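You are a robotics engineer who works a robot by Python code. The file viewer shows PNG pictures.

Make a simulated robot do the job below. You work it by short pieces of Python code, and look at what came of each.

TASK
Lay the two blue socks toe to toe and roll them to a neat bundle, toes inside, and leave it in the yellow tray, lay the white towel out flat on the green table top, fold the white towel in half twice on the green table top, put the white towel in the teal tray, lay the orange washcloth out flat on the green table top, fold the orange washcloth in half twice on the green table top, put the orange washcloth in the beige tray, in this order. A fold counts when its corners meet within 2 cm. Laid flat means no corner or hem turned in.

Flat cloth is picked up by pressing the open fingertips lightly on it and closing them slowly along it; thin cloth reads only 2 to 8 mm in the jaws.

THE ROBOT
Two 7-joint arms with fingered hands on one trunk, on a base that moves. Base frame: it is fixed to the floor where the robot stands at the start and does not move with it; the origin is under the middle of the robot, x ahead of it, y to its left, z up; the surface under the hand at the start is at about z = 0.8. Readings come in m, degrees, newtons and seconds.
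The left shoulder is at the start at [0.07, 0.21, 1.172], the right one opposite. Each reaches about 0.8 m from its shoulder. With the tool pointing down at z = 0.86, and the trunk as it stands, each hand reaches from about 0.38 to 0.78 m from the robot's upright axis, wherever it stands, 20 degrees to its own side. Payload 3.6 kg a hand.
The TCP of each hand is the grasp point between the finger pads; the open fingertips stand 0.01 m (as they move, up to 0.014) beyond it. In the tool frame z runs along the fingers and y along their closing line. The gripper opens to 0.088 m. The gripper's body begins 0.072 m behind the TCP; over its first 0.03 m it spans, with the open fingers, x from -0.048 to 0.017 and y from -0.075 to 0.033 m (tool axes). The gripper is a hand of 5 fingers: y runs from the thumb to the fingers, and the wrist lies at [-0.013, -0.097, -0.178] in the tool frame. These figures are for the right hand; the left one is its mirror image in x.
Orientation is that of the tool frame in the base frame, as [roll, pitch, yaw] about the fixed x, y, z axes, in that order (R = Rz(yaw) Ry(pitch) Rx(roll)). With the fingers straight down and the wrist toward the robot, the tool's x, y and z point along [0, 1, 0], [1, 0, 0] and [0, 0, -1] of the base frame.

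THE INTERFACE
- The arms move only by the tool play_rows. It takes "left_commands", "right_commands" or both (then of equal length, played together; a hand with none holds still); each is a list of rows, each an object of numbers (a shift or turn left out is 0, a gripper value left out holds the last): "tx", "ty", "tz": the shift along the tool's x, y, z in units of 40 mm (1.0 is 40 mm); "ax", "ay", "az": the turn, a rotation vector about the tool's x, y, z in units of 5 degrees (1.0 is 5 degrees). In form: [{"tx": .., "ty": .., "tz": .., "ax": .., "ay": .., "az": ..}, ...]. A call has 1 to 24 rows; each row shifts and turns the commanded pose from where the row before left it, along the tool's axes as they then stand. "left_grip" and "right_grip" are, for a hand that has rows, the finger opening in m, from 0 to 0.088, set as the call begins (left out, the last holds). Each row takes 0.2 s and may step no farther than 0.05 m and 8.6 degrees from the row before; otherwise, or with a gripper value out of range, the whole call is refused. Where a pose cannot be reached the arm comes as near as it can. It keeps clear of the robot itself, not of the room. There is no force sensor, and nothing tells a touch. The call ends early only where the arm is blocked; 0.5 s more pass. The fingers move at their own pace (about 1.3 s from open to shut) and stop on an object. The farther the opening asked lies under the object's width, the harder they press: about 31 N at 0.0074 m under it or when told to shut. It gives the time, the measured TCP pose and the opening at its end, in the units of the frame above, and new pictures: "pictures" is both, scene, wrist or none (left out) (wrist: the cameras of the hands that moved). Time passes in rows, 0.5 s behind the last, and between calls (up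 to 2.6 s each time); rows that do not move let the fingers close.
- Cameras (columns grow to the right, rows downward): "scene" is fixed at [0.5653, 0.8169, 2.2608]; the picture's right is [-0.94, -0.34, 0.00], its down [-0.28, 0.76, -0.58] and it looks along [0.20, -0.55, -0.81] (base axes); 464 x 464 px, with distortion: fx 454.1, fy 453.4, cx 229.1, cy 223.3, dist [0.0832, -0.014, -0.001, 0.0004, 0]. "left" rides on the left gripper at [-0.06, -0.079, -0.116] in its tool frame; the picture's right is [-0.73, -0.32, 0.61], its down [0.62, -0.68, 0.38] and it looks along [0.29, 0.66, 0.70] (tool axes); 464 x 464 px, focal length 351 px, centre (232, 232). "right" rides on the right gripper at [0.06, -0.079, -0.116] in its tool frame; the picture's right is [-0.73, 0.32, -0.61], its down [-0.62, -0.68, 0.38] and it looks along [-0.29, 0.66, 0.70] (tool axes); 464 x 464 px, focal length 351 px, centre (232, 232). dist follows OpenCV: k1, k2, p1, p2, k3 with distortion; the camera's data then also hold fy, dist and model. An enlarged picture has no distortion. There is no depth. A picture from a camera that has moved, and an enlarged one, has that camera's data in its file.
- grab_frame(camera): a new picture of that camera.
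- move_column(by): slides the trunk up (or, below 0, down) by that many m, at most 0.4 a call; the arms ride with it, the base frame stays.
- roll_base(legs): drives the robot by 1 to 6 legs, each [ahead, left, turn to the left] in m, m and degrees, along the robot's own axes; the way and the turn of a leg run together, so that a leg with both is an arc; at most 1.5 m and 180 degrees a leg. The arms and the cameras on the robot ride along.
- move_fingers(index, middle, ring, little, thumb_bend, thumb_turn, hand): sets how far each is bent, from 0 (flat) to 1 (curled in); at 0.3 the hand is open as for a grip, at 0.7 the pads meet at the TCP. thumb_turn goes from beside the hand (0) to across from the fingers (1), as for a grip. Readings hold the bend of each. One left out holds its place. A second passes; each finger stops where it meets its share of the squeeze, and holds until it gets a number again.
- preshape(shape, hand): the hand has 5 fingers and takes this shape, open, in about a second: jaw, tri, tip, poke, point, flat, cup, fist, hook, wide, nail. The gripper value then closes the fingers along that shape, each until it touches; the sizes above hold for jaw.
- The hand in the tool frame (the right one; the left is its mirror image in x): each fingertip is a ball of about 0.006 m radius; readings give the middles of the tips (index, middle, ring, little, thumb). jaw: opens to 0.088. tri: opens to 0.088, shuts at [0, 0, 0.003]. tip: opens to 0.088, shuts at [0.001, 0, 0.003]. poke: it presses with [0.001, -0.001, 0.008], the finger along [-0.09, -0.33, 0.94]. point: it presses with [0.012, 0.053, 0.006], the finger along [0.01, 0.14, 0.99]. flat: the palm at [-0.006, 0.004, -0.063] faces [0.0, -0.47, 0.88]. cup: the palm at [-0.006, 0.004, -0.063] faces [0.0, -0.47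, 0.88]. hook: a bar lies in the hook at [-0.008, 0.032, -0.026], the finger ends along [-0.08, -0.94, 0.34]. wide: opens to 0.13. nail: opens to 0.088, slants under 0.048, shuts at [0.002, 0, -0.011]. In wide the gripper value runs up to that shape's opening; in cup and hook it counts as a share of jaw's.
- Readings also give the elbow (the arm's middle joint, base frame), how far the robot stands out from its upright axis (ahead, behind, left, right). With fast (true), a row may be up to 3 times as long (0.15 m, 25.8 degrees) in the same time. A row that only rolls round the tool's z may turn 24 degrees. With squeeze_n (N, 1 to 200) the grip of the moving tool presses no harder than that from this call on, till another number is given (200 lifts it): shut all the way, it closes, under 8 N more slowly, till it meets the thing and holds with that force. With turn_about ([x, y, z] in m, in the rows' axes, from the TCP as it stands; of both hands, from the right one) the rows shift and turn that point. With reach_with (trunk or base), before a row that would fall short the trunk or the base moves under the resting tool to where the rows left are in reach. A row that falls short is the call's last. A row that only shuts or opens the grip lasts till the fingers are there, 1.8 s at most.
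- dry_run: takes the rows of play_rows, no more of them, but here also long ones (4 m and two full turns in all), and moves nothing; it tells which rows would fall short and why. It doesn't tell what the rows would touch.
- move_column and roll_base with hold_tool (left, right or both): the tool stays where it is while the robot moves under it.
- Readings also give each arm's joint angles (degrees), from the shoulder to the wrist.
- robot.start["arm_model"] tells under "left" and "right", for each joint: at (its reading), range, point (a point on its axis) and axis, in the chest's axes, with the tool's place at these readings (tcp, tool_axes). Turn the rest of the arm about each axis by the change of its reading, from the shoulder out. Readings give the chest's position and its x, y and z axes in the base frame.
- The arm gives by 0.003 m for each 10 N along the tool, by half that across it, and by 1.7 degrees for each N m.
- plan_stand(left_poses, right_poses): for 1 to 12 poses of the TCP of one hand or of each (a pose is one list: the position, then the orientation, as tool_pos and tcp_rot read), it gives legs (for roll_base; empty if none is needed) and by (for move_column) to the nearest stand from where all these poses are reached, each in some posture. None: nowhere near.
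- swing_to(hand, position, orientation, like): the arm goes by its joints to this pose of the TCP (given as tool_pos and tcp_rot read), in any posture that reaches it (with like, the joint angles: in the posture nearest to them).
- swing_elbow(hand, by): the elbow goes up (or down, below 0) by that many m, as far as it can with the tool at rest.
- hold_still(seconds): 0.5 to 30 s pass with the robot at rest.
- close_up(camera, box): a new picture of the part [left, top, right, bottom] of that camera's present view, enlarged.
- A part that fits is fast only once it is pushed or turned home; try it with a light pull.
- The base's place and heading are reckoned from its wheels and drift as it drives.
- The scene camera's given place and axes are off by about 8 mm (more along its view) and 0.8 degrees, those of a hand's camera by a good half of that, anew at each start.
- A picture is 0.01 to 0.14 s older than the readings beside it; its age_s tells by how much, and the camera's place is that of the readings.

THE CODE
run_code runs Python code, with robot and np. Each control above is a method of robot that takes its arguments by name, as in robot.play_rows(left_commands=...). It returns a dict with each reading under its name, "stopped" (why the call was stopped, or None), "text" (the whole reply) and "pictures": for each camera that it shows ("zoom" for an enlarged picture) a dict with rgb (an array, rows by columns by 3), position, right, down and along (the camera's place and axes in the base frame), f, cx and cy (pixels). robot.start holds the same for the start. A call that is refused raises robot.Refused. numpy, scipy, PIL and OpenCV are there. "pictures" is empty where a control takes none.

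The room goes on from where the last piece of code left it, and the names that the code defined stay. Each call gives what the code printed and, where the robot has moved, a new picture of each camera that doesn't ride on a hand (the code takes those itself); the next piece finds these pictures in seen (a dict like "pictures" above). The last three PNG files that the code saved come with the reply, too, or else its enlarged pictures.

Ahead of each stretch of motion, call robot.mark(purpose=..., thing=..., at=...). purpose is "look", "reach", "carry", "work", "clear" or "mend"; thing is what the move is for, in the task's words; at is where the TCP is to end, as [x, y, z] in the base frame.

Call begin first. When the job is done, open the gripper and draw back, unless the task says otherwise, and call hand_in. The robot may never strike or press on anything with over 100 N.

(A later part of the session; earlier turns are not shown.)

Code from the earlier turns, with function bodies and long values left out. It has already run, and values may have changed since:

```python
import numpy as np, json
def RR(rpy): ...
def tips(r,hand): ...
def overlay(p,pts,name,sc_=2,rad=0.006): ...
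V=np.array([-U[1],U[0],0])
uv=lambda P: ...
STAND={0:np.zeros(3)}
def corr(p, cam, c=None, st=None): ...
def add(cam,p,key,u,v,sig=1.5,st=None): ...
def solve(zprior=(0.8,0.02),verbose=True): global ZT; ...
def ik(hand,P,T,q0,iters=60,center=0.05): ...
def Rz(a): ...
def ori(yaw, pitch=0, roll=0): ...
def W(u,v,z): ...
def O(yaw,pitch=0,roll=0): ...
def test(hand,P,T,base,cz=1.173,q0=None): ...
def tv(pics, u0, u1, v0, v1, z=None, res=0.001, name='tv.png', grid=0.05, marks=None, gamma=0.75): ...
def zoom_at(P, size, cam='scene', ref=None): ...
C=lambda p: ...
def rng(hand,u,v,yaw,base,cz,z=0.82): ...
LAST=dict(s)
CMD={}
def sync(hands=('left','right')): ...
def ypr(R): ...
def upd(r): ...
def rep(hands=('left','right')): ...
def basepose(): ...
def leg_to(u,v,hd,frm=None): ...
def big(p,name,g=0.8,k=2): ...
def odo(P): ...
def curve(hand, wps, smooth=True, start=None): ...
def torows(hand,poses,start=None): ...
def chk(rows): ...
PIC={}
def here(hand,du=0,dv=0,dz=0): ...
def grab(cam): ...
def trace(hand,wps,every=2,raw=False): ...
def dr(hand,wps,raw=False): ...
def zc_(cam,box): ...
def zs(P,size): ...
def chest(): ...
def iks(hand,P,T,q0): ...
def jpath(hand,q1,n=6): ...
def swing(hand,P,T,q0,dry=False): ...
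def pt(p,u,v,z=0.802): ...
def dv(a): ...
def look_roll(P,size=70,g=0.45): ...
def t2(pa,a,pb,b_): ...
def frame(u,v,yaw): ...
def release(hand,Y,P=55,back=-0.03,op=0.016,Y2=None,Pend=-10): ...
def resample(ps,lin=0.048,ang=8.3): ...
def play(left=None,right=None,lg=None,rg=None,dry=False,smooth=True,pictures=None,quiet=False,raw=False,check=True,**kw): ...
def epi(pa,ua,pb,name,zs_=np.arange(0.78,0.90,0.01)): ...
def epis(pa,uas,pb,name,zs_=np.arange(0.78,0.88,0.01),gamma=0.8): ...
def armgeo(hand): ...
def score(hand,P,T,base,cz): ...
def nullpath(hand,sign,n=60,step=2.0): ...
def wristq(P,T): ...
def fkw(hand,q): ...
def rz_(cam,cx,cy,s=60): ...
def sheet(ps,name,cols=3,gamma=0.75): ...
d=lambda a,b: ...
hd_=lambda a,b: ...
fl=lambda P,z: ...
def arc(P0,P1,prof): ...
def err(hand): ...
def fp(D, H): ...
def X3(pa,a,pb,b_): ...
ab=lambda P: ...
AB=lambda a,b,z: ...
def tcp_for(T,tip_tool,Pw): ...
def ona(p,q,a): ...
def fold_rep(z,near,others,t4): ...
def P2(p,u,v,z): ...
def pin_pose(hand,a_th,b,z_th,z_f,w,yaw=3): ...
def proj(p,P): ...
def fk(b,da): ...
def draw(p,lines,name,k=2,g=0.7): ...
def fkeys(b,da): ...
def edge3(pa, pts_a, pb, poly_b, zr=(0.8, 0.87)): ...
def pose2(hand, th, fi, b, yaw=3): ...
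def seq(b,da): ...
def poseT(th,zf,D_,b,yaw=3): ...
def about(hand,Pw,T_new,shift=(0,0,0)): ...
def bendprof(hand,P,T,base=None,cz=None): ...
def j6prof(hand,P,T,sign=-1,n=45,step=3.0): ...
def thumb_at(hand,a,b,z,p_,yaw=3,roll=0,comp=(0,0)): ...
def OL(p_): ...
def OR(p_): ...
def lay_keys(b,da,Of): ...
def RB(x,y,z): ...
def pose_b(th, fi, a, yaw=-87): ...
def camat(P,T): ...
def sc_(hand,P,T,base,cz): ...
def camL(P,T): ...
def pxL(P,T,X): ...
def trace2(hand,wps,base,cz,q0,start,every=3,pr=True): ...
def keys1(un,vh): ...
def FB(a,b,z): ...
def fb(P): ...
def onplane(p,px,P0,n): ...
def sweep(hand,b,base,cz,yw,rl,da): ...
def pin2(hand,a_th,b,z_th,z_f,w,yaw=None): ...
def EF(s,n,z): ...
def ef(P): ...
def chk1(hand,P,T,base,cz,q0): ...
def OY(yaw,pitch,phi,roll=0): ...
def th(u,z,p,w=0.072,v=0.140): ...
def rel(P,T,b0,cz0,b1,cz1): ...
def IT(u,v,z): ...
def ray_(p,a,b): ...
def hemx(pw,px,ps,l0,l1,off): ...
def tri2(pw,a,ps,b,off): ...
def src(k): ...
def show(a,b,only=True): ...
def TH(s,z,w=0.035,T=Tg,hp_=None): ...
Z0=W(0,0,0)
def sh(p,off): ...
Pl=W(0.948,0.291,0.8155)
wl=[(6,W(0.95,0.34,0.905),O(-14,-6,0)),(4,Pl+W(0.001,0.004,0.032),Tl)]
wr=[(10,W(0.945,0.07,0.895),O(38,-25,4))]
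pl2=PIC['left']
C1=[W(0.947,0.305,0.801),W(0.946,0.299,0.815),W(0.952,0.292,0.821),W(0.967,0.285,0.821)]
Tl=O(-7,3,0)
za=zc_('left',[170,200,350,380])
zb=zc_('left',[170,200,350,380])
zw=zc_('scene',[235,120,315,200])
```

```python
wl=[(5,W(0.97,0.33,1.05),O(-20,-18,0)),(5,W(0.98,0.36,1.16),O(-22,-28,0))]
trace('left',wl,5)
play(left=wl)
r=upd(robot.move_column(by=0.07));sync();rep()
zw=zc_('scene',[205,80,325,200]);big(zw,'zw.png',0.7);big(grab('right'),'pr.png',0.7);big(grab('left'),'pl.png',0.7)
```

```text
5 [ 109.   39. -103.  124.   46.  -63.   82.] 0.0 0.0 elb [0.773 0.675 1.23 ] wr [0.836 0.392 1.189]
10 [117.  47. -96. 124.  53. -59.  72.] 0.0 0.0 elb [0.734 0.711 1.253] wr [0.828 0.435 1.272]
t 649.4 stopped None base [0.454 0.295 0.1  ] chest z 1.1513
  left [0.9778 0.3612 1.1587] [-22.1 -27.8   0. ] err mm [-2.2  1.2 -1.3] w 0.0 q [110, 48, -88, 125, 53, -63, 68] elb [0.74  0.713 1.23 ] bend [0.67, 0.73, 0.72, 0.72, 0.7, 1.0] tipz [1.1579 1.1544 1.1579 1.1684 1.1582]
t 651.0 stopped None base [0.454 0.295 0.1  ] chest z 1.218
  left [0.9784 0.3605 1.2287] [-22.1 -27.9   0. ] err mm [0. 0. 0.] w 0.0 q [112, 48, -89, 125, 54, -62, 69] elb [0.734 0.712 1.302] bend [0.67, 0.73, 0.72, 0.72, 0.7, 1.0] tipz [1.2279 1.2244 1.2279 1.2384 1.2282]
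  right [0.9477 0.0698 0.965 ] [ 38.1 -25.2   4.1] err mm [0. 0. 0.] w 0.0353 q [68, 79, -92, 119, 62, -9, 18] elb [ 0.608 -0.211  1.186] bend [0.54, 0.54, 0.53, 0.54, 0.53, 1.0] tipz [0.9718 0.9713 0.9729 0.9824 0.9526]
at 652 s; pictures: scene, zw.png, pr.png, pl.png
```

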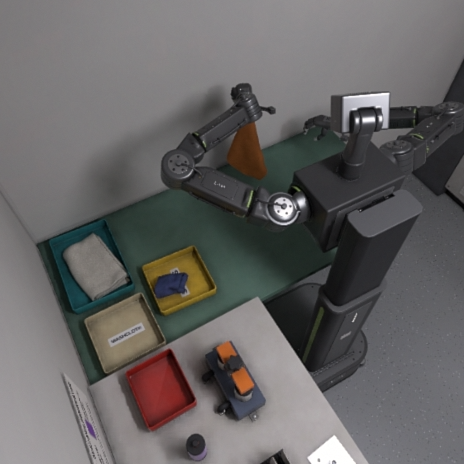

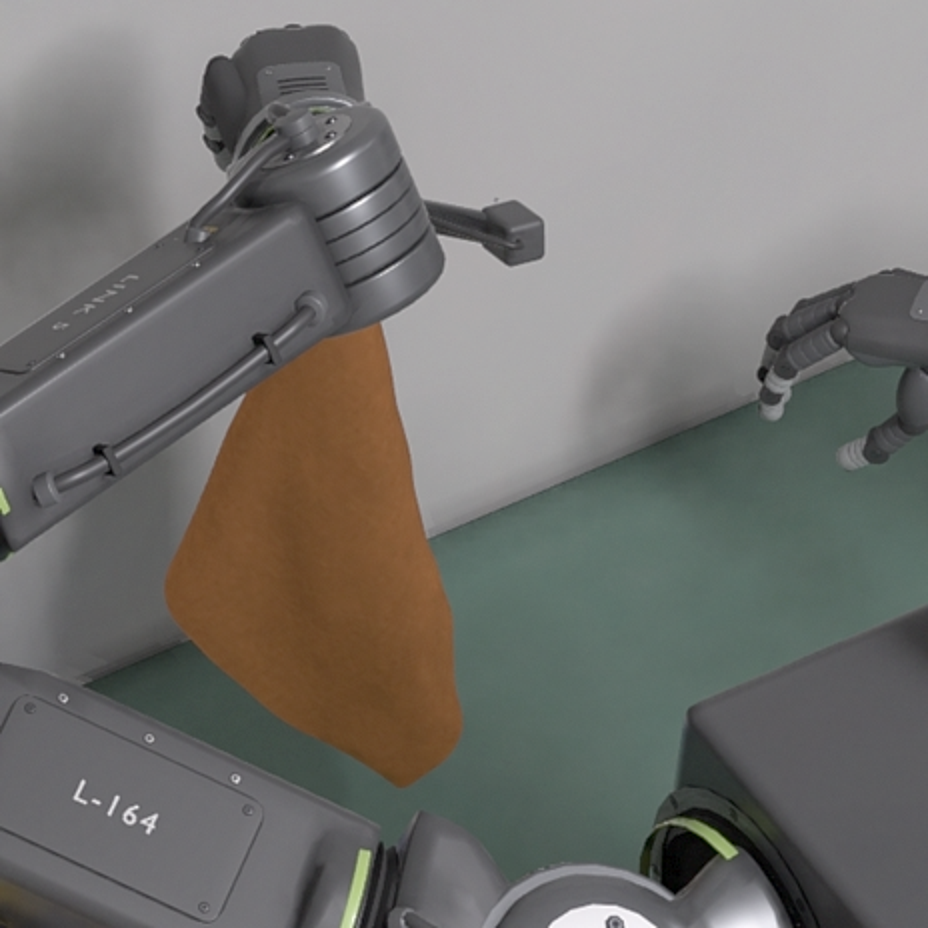

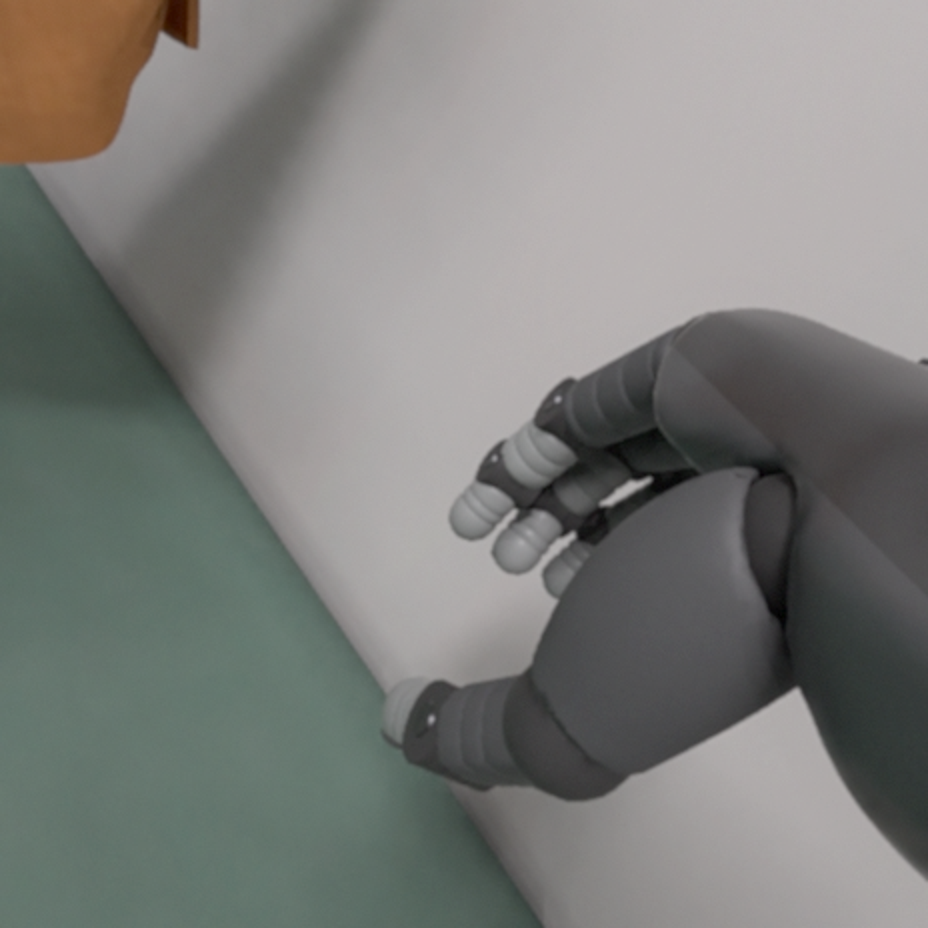

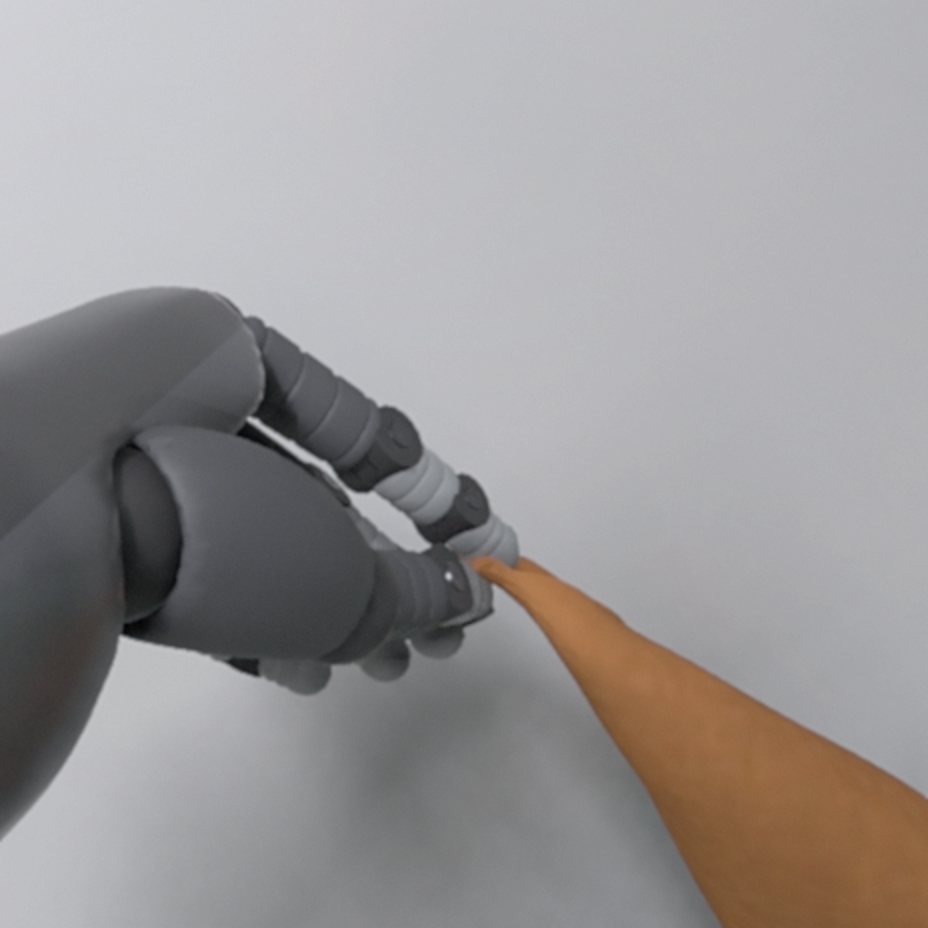

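```python
robot.mark(purpose='carry',thing='orange washcloth',at=list(W(0.645,0.146,1.229)))
r=upd(robot.roll_base(legs=[leg_to(0.125,0.08,0)]));sync();STAND[9]=STAND[8].copy();cur_stand=9;rep()
print(STAND)
zw=zc_('scene',[275,110,395,230]);big(zw,'zw.png',0.7);big(grab('right'),'pr.png',0.7);big(grab('left'),'pl.png',0.7)
```

```text
t 655.2 stopped None base [0.117 0.08  0.5  ] chest z 1.2183
  left [0.6425 0.1479 1.2281] [-21.8 -27.9   0. ] err mm [0. 0. 0.] w 0.0 q [112, 48, -89, 125, 54, -62, 69] elb [0.4   0.502 1.302] bend [0.67, 0.73, 0.72, 0.72, 0.7, 1.0] tipz [1.2273 1.2238 1.2273 1.2378 1.2276]
  right [ 0.612  -0.1432  0.9644] [ 38.4 -25.1   4.2] err mm [0. 0. 0.] w 0.0353 q [68, 79, -92, 119, 62, -9, 18] elb [ 0.276 -0.426  1.188] bend [0.54, 0.54, 0.53, 0.54, 0.53, 1.0] tipz [0.9712 0.9706 0.9722 0.9817 0.9521]
{0: array([0., 0., 0.]), 1: array([-0.01136088, -0.00241545, -0.00204079]), 2: array([-0.00843221,  0.00530771, -0.01145346]), 3: array([-0.01110428,  0.00207554, -0.00696229]), 4: array([-0.01110428,  0.00207554, -0.00696229]), 5: array([-0.01110428,  0.00207554, -0.00696229]), 6: array([-0.01110428,  0.00207554, -0.00696229]), 7: array([-0.01110428,  0.00207554, -0.00696229]), 8: array([-0.01110428,  0.00207554, -0.00696229]), 9: array([-0.01110428,  0.00207554, -0.00696229])}
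at 656 s; pictures: scene, zw.png, pr.png, pl.png
```

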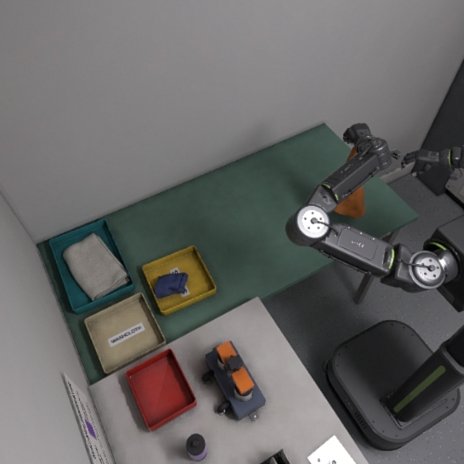

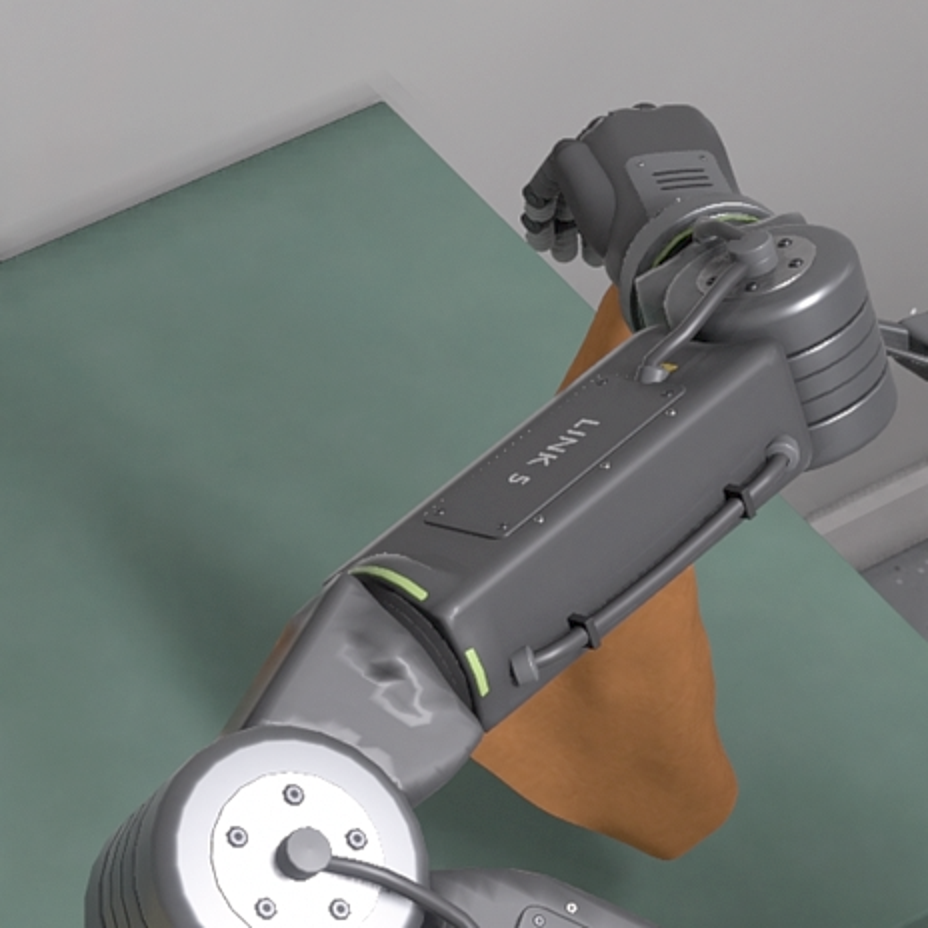

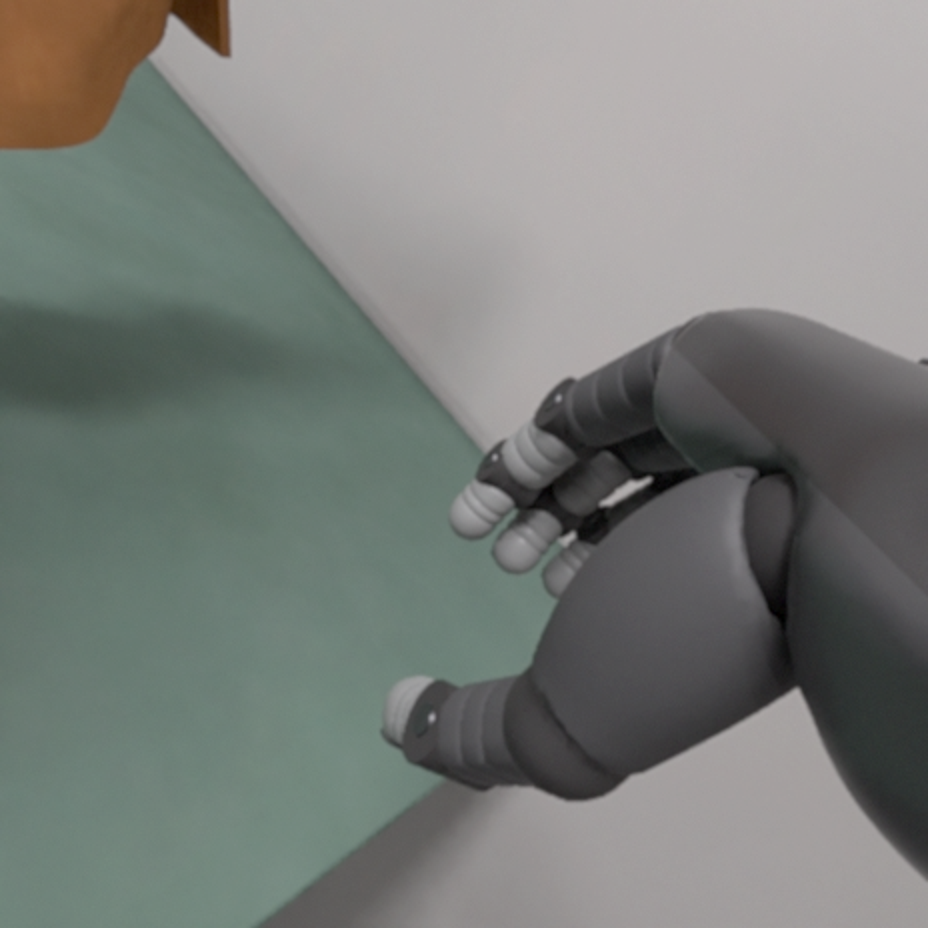

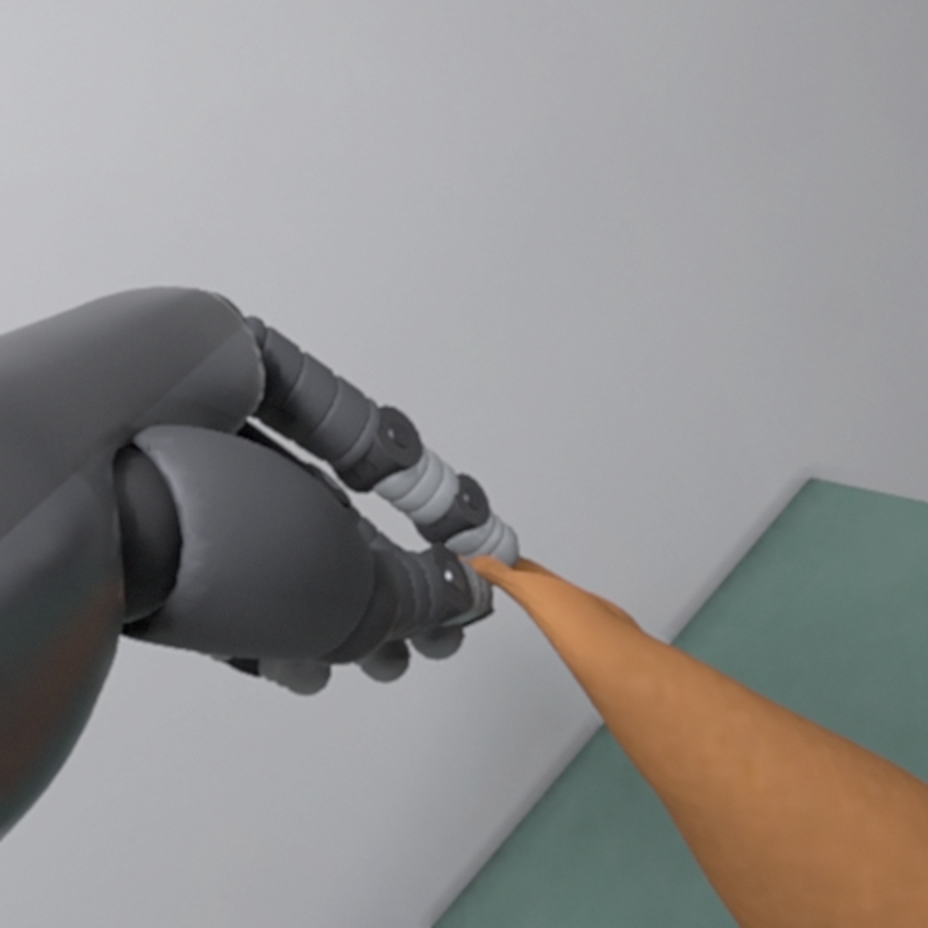

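```python
def axes(T): return [uv(T[:,i]).round(2) for i in range(3)]
for o in [(-20,0,75),(-10,0,70),(0,-10,70),(-30,0,70)]:
    T_=O(*o);print(o,axes(T_))
    wr=[(12,W(0.60,-0.02,0.97),T_)]
    print(dr('right',wr));trace('right',wr,4)
wl=[(12,W(0.66,0.19,1.235),O(-85,-20,0))]
print(dr('left',wl));trace('left',wl,4)
pr=grab('right');print([uv(onplane(pr,(228,55),W(0,v,0),V)) for v in (0.08,0.11,0.14,0.17)])
```

```text
(-20, 0, 75) [array([0.09, 0.24, 0.97]), array([ 0.94, -0.34,  0.  ]), array([ 0.33,  0.91, -0.26])]
every row is in reach
4 [ 35.  74. -60. 119.  40.  -9.  58.] 0.0 0.0 elb [ 0.269 -0.416  1.137] wr [ 0.488 -0.238  1.057]
8 [  9.  59. -33. 121.  30. -15.  80.] 0.0 0.0 elb [ 0.244 -0.385  1.055] wr [ 0.471 -0.202  1.029]
12 [ -4.  37. -20. 123.  25. -24.  89.] 0.0 0.0 elb [ 0.204 -0.307  0.967] wr [ 0.449 -0.151  1.004]
(-10, 0, 70) [array([0.06, 0.34, 0.94]), array([ 0.98, -0.17,  0.  ]), array([ 0.16,  0.92, -0.34])]
every row is in reach
4 [ 50.  75. -75. 118.  55.  -9.  45.] 0.0 0.0 elb [ 0.281 -0.417  1.155] wr [ 0.497 -0.24   1.066]
8 [ 27.  67. -51. 119.  44. -12.  72.] 0.0 0.0 elb [ 0.274 -0.401  1.099] wr [ 0.489 -0.211  1.043]
12 [ 10.  52. -34. 120.  38. -19.  88.] 0.0 0.0 elb [ 0.251 -0.361  1.025] wr [ 0.475 -0.172  1.019]
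(0, -10, 70) [array([-0.  ,  0.34,  0.94]), array([ 0.98, -0.16,  0.06]), array([ 0.17,  0.92, -0.34])]
every row is in reach
4 [ 49.  75. -74. 118.  56.  -7.  43.] 0.0 0.0 elb [ 0.281 -0.417  1.154] wr [ 0.496 -0.241  1.064]
8 [ 25.  66. -49. 118.  45. -10.  68.] 0.0 0.0 elb [ 0.271 -0.4    1.095] wr [ 0.488 -0.212  1.038]
12 [  8.  51. -32. 120.  40. -16.  81.] 0.0 0.0 elb [ 0.246 -0.357  1.018] wr [ 0.474 -0.173  1.012]
(-30, 0, 70) [array([0.17, 0.3 , 0.94]), array([ 0.87, -0.5 ,  0.  ]), array([ 0.47,  0.81, -0.34])]
every row is in reach
4 [ 26.  72. -51. 122.  24. -14.  72.] 0.0 0.0 elb [ 0.261 -0.414  1.124] wr [ 0.478 -0.228  1.057]
8 [  4.  55. -29. 126.  12. -26.  92.] 0.0 0.0 elb [ 0.233 -0.372  1.034] wr [ 0.454 -0.181  1.034]
12 [ -6.  30. -20. 129.   5. -38.  99.] 0.0 0.0 elb [ 0.191 -0.272  0.946] wr [ 0.43  -0.12   1.019]
every row is in reach
4 [107.  53. -86. 115.  80. -44.  29.] 0.0 0.0 elb [0.384 0.522 1.282] wr [0.535 0.281 1.35 ]
8 [ 97.  51. -74. 100. 112. -53. -16.] 0.0 0.0 elb [0.4   0.514 1.252] wr [0.594 0.322 1.36 ]
12 [ 96.  43. -71.  80. 131. -73. -45.] 0.0 0.0 elb [0.43  0.481 1.252] wr [0.659 0.342 1.369]
[array([0.663, 0.08 , 0.994]), array([0.684, 0.11 , 0.989]), array([0.706, 0.14 , 0.983]), array([0.727, 0.17 , 0.978])]
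at 661 s; pictures: scene
```

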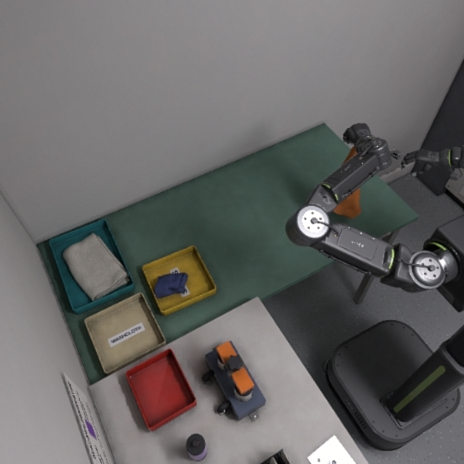

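```python
wr=[(13,W(0.615,-0.03,0.985),O(-5,0,68))]
wl=[(13,W(0.665,0.18,1.235),O(-78,-22,0))]
robot.mark(purpose='reach',thing='orange washcloth',at=list(W(0.63,0.11,0.99)))
play(left=wl,right=wr,pictures='wrist')
pa=grab('right');big(pa,'pr.png',0.7);zw=zc_('scene',[290,120,400,230]);big(zw,'zw.png',0.7);big(grab('left'),'pl.png',0.7)
```

```text
t 664.1 stopped None base [0.117 0.08  0.5  ] chest z 1.22
  left [0.6648 0.1808 1.2346] [-77.8 -22.1   0. ] err mm [-0.2  0.8 -0.4] w 0.0 q [97, 46, -73, 86, 128, -63, -38] elb [0.415 0.493 1.256] bend [0.68, 0.73, 0.72, 0.72, 0.7, 1.0] tipz [1.2331 1.2306 1.2341 1.2448 1.2342]
  right [ 0.6151 -0.0302  0.9857] [-5.1  0.  67.7] err mm [ 0.1 -0.2  0.7] w 0.0353 q [28, 61, -51, 117, 50, -13, 85] elb [ 0.288 -0.386  1.083] bend [0.54, 0.54, 0.53, 0.54, 0.53, 1.0] tipz [0.9889 0.976  0.9638 0.9564 0.9849]
at 665 s; pictures: scene, pr.png, zw.png, pl.png
```

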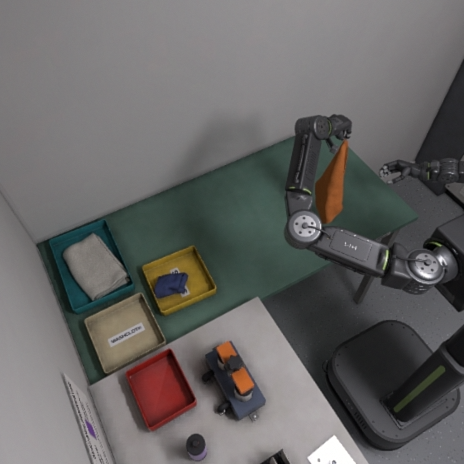

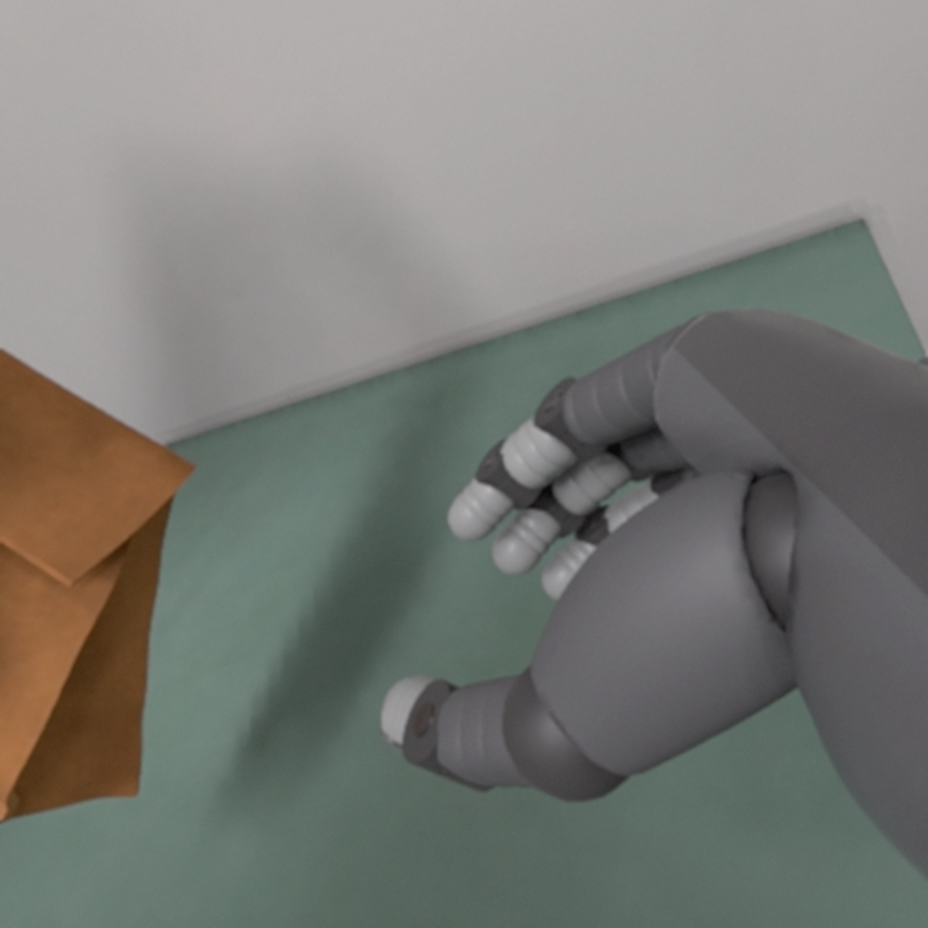

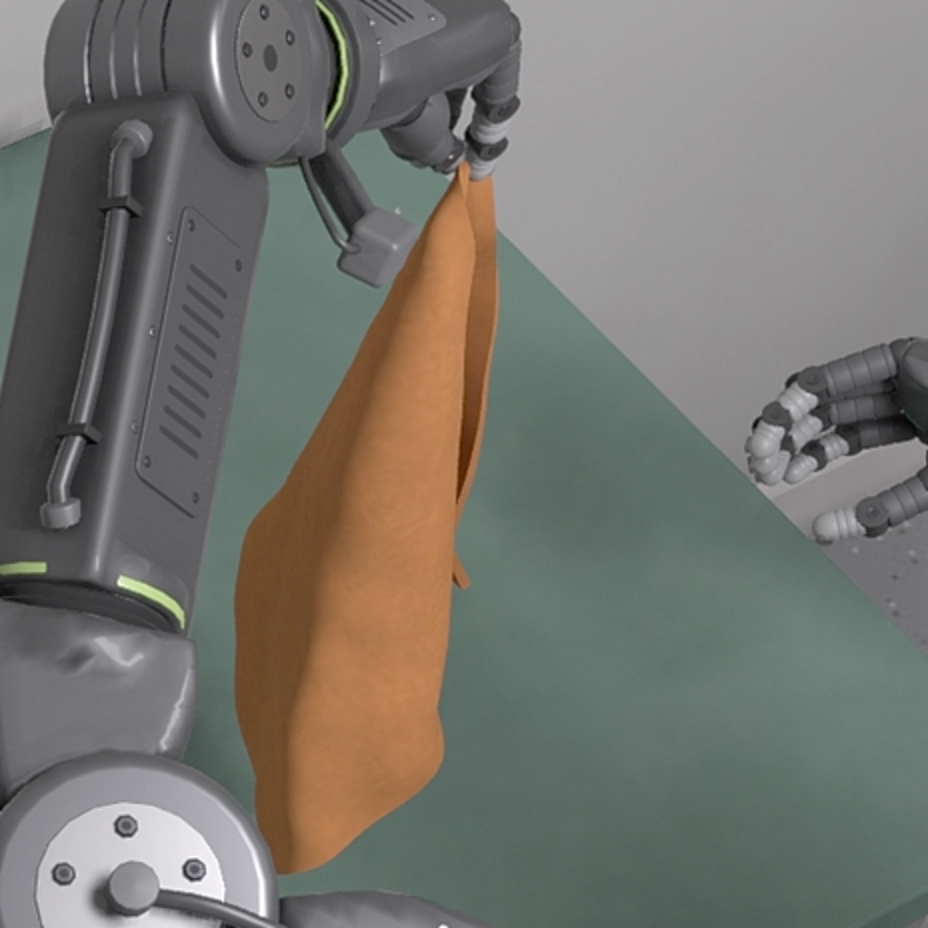

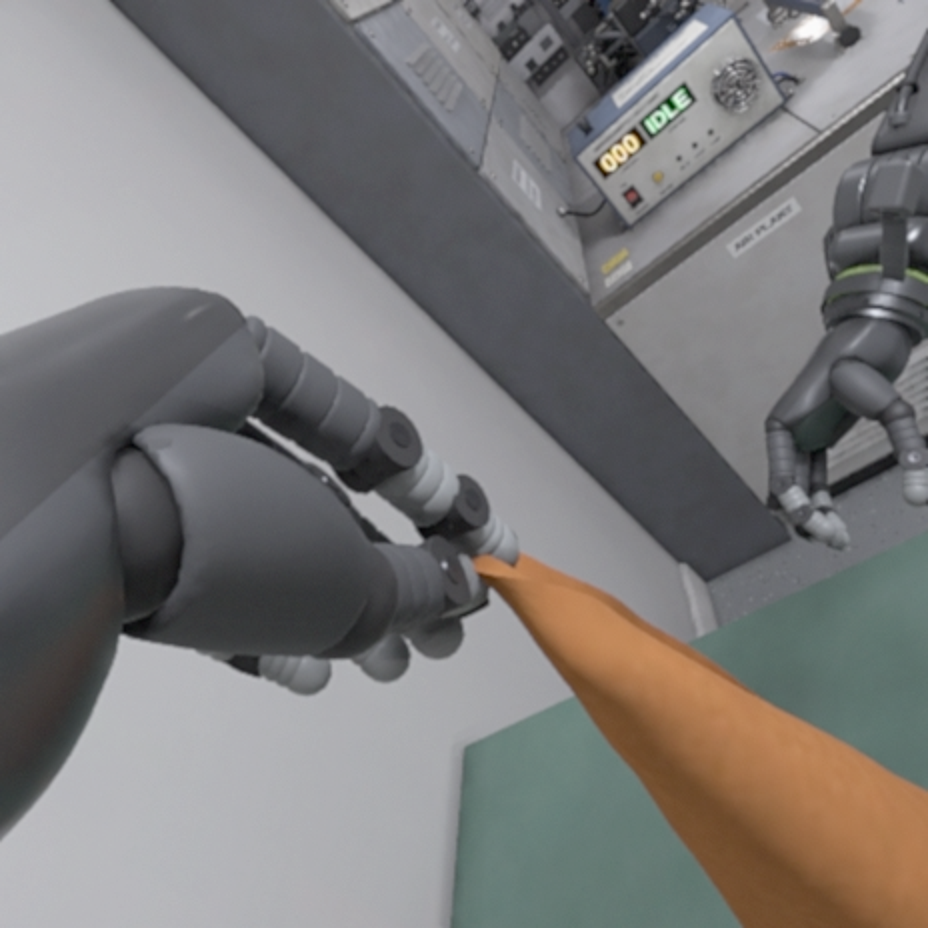

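```python
zs1=zc_('scene',[325,170,365,210]);big(zs1,'z2.png',0.6)
zr1=zc_('right',[0,160,160,320]);big(zr1,'zz.png',0.6)
zs2=zc_('scene',[335,125,405,195]);draw(zs2,[([x],'red') for x in list(tips(LAST,'right'))+list(tips(LAST,'left'))],'zw.png')
```

```text
at 669 s; pictures: z2.png, zz.png, zw.png
```

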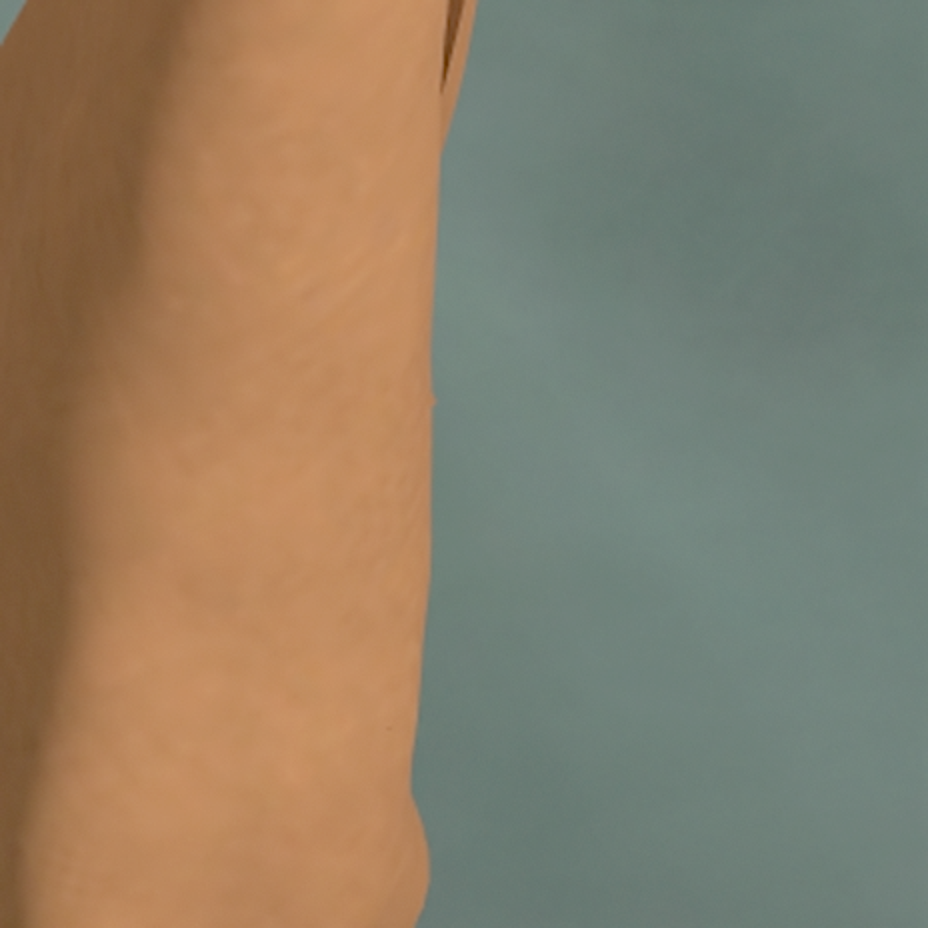

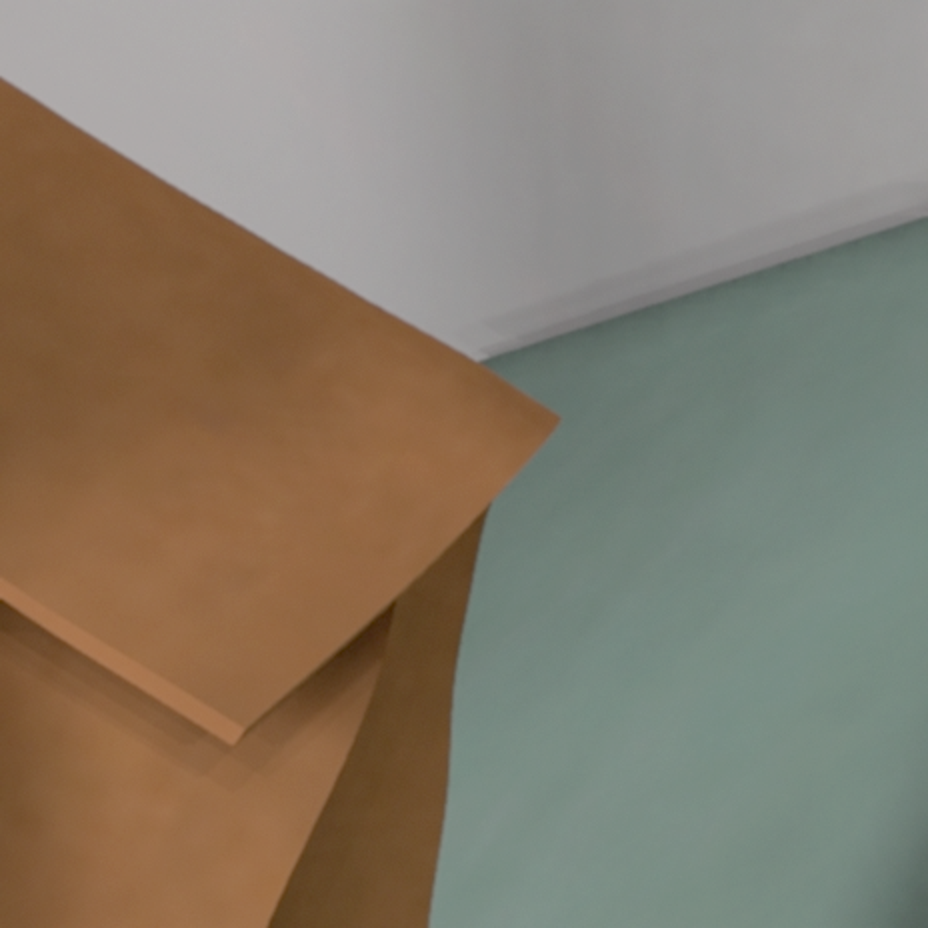

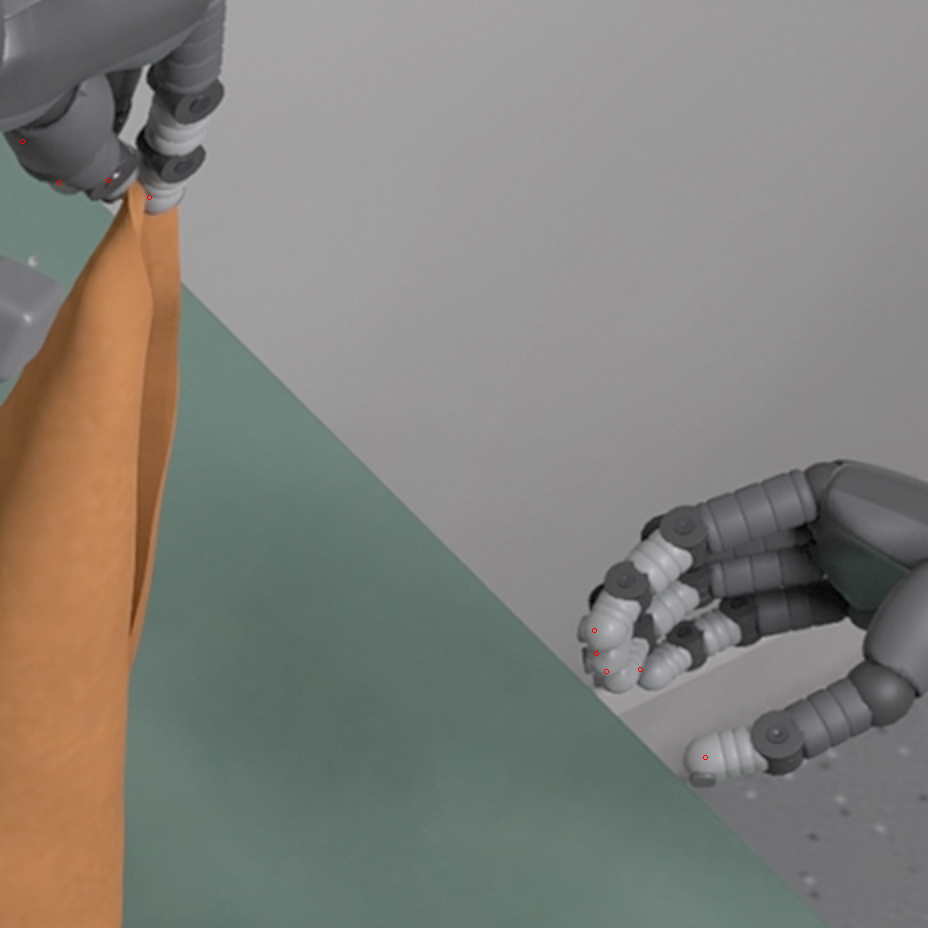

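```python
OFF3=W(0.001,0.003,0)
X,e=tri2(zr1,(243,730),sh(zs1,OFF3),(437,402),Z0);print(X,e)
Xc=W(*X)
# other end of the visible lower hem, assumed 3..6 cm away
C,dv=ray_(zr1,560,420)
for t in np.arange(0.30,0.40,0.02):
    P=C+t*dv;print(uv(P),np.linalg.norm(P-Xc).round(3),np.linalg.norm(P-CMD['left'][0]).round(3))
print('dist to pinch',np.linalg.norm(Xc-tips(LAST,'left')[0]))
B0=basepose()
for y in (-20,-35,-50,-65):
  for v in (0.12,0.05,-0.02):
    print(y,v,chk1('right',W(0.68,v,1.0),O(y,0,72),B0,1.22,LAST['right_joint angles']))
```

```text
[0.647 0.131 0.989] 0.0004
[0.702 0.12  0.986] 0.056 0.259
[0.713 0.135 0.979] 0.067 0.264
[0.725 0.15  0.973] 0.082 0.27
[0.736 0.165 0.966] 0.098 0.278
[0.747 0.18  0.96 ] 0.116 0.287
[0.759 0.195 0.953] 0.134 0.297
dist to pinch 0.2477351092744776
-20 0.12 ([21, 15, -36, 107, 9, -40, 95], 0.0, 'elb', [0.319, -0.189, 0.949], 'bend', 32, 0.404)
-20 0.05 ([20, 26, -32, 110, 20, -36, 94], 0.0, 'elb', [0.306, -0.251, 0.964], 'bend', 25, 0.389)
-20 -0.02 ([19, 40, -31, 111, 31, -28, 93], 0.0, 'elb', [0.291, -0.313, 0.997], 'bend', 16, 0.387)
-35 0.12 ([15, 4, -34, 109, -17, -48, 106], 0.0, 'elb', [0.289, -0.132, 0.93], 'bend', 44, 0.396)
-35 0.05 ([11, 12, -27, 115, -6, -46, 101], 0.0, 'elb', [0.273, -0.18, 0.929], 'bend', 39, 0.373)
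-35 -0.02 ([9, 23, -20, 117, 6, -42, 99], 0.0, 'elb', [0.26, -0.238, 0.942], 'bend', 35, 0.362)
-50 0.12 ([13, -4, -37, 106, -41, -57, 120], 0.0, 'elb', [0.277, -0.088, 0.929], 'bend', 59, 0.406)
-50 0.05 ([8, 1, -28, 114, -31, -53, 111], 0.0, 'elb', [0.256, -0.122, 0.92], 'bend', 53, 0.375)
-50 -0.02 ([5, 8, -19, 119, -19, -50, 105], 0.0, 'elb', [0.242, -0.163, 0.919], 'bend', 47, 0.354)
-65 0.12 ([13, -13, -39, 99, -60, -67, 131], 0.0, 'elb', [0.275, -0.043, 0.938], 'bend', 76, 0.434)
-65 0.05 ([8, -7, -31, 109, -53, -62, 123], 0.0, 'elb', [0.255, -0.077, 0.924], 'bend', 71, 0.395)
-65 -0.02 ([5, -2, -22, 116, -43, -57, 116], 0.0, 'elb', [0.239, -0.109, 0.917], 'bend', 63, 0.366)
at 669 s; pictures: none, as the robot has not moved
```

```python
wl=[(12,W(0.68,0.135,1.235),O(-43,-24,0))]
wr=[(12,W(0.665,0.015,1.0),O(-25,0,74))]
trace('left',wl,6);trace('right',wr,6)
robot.mark(purpose='reach',thing='orange washcloth',at=list(W(0.70,0.09,1.0)))
play(left=wl,right=wr,rg=0.026,pictures='wrist')
pa1=PIC['right']
pa=grab('right');big(pa,'pr.png',0.7);zw=zc_('scene',[290,120,400,230]);big(zw,'zw.png',0.7);big(pa1,'pl.png',0.7)
```

```text
6 [ 95.  46. -72.  97. 106. -52.  -9.] 0.0 0.0 elb [0.418 0.498 1.25 ] wr [0.605 0.302 1.361]
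12 [101.  45. -79. 106.  79. -49.  26.] 0.0 0.0 elb [0.421 0.49  1.271] wr [0.571 0.254 1.358]
6 [ 14.  44. -32. 118.  32. -27.  92.] 0.0 0.0 elb [ 0.274 -0.33   1.003] wr [ 0.502 -0.149  1.038]
12 [ 10.  25. -24. 117.  17. -36.  92.] 0.0 0.0 elb [ 0.266 -0.248  0.947] wr [ 0.503 -0.102  1.037]
t 672.3 stopped None base [0.117 0.08  0.5  ] chest z 1.22
  left [0.6776 0.1348 1.2359] [-43.2 -24.1   0.3] err mm [-2.4 -0.2  0.9] w 0.0 q [113, 46, -94, 107, 84, -41, 28] elb [0.404 0.493 1.311] bend [0.71, 0.73, 0.72, 0.72, 0.7, 1.0] tipz [1.2328 1.2328 1.2354 1.2461 1.2427]
  right [0.6641 0.0151 1.0016] [-24.1  -1.2  73.9] err mm [-0.9  0.1  1.6] w 0.0247 q [11, 29, -27, 118, 12, -36, 100] elb [ 0.272 -0.264  0.955] bend [0.58, 0.57, 0.58, 0.58, 0.58, 1.0] tipz [1.0051 0.9917 0.9801 0.9697 1.0009]
at 673 s; pictures: scene, pr.png, zw.png, pl.png
```

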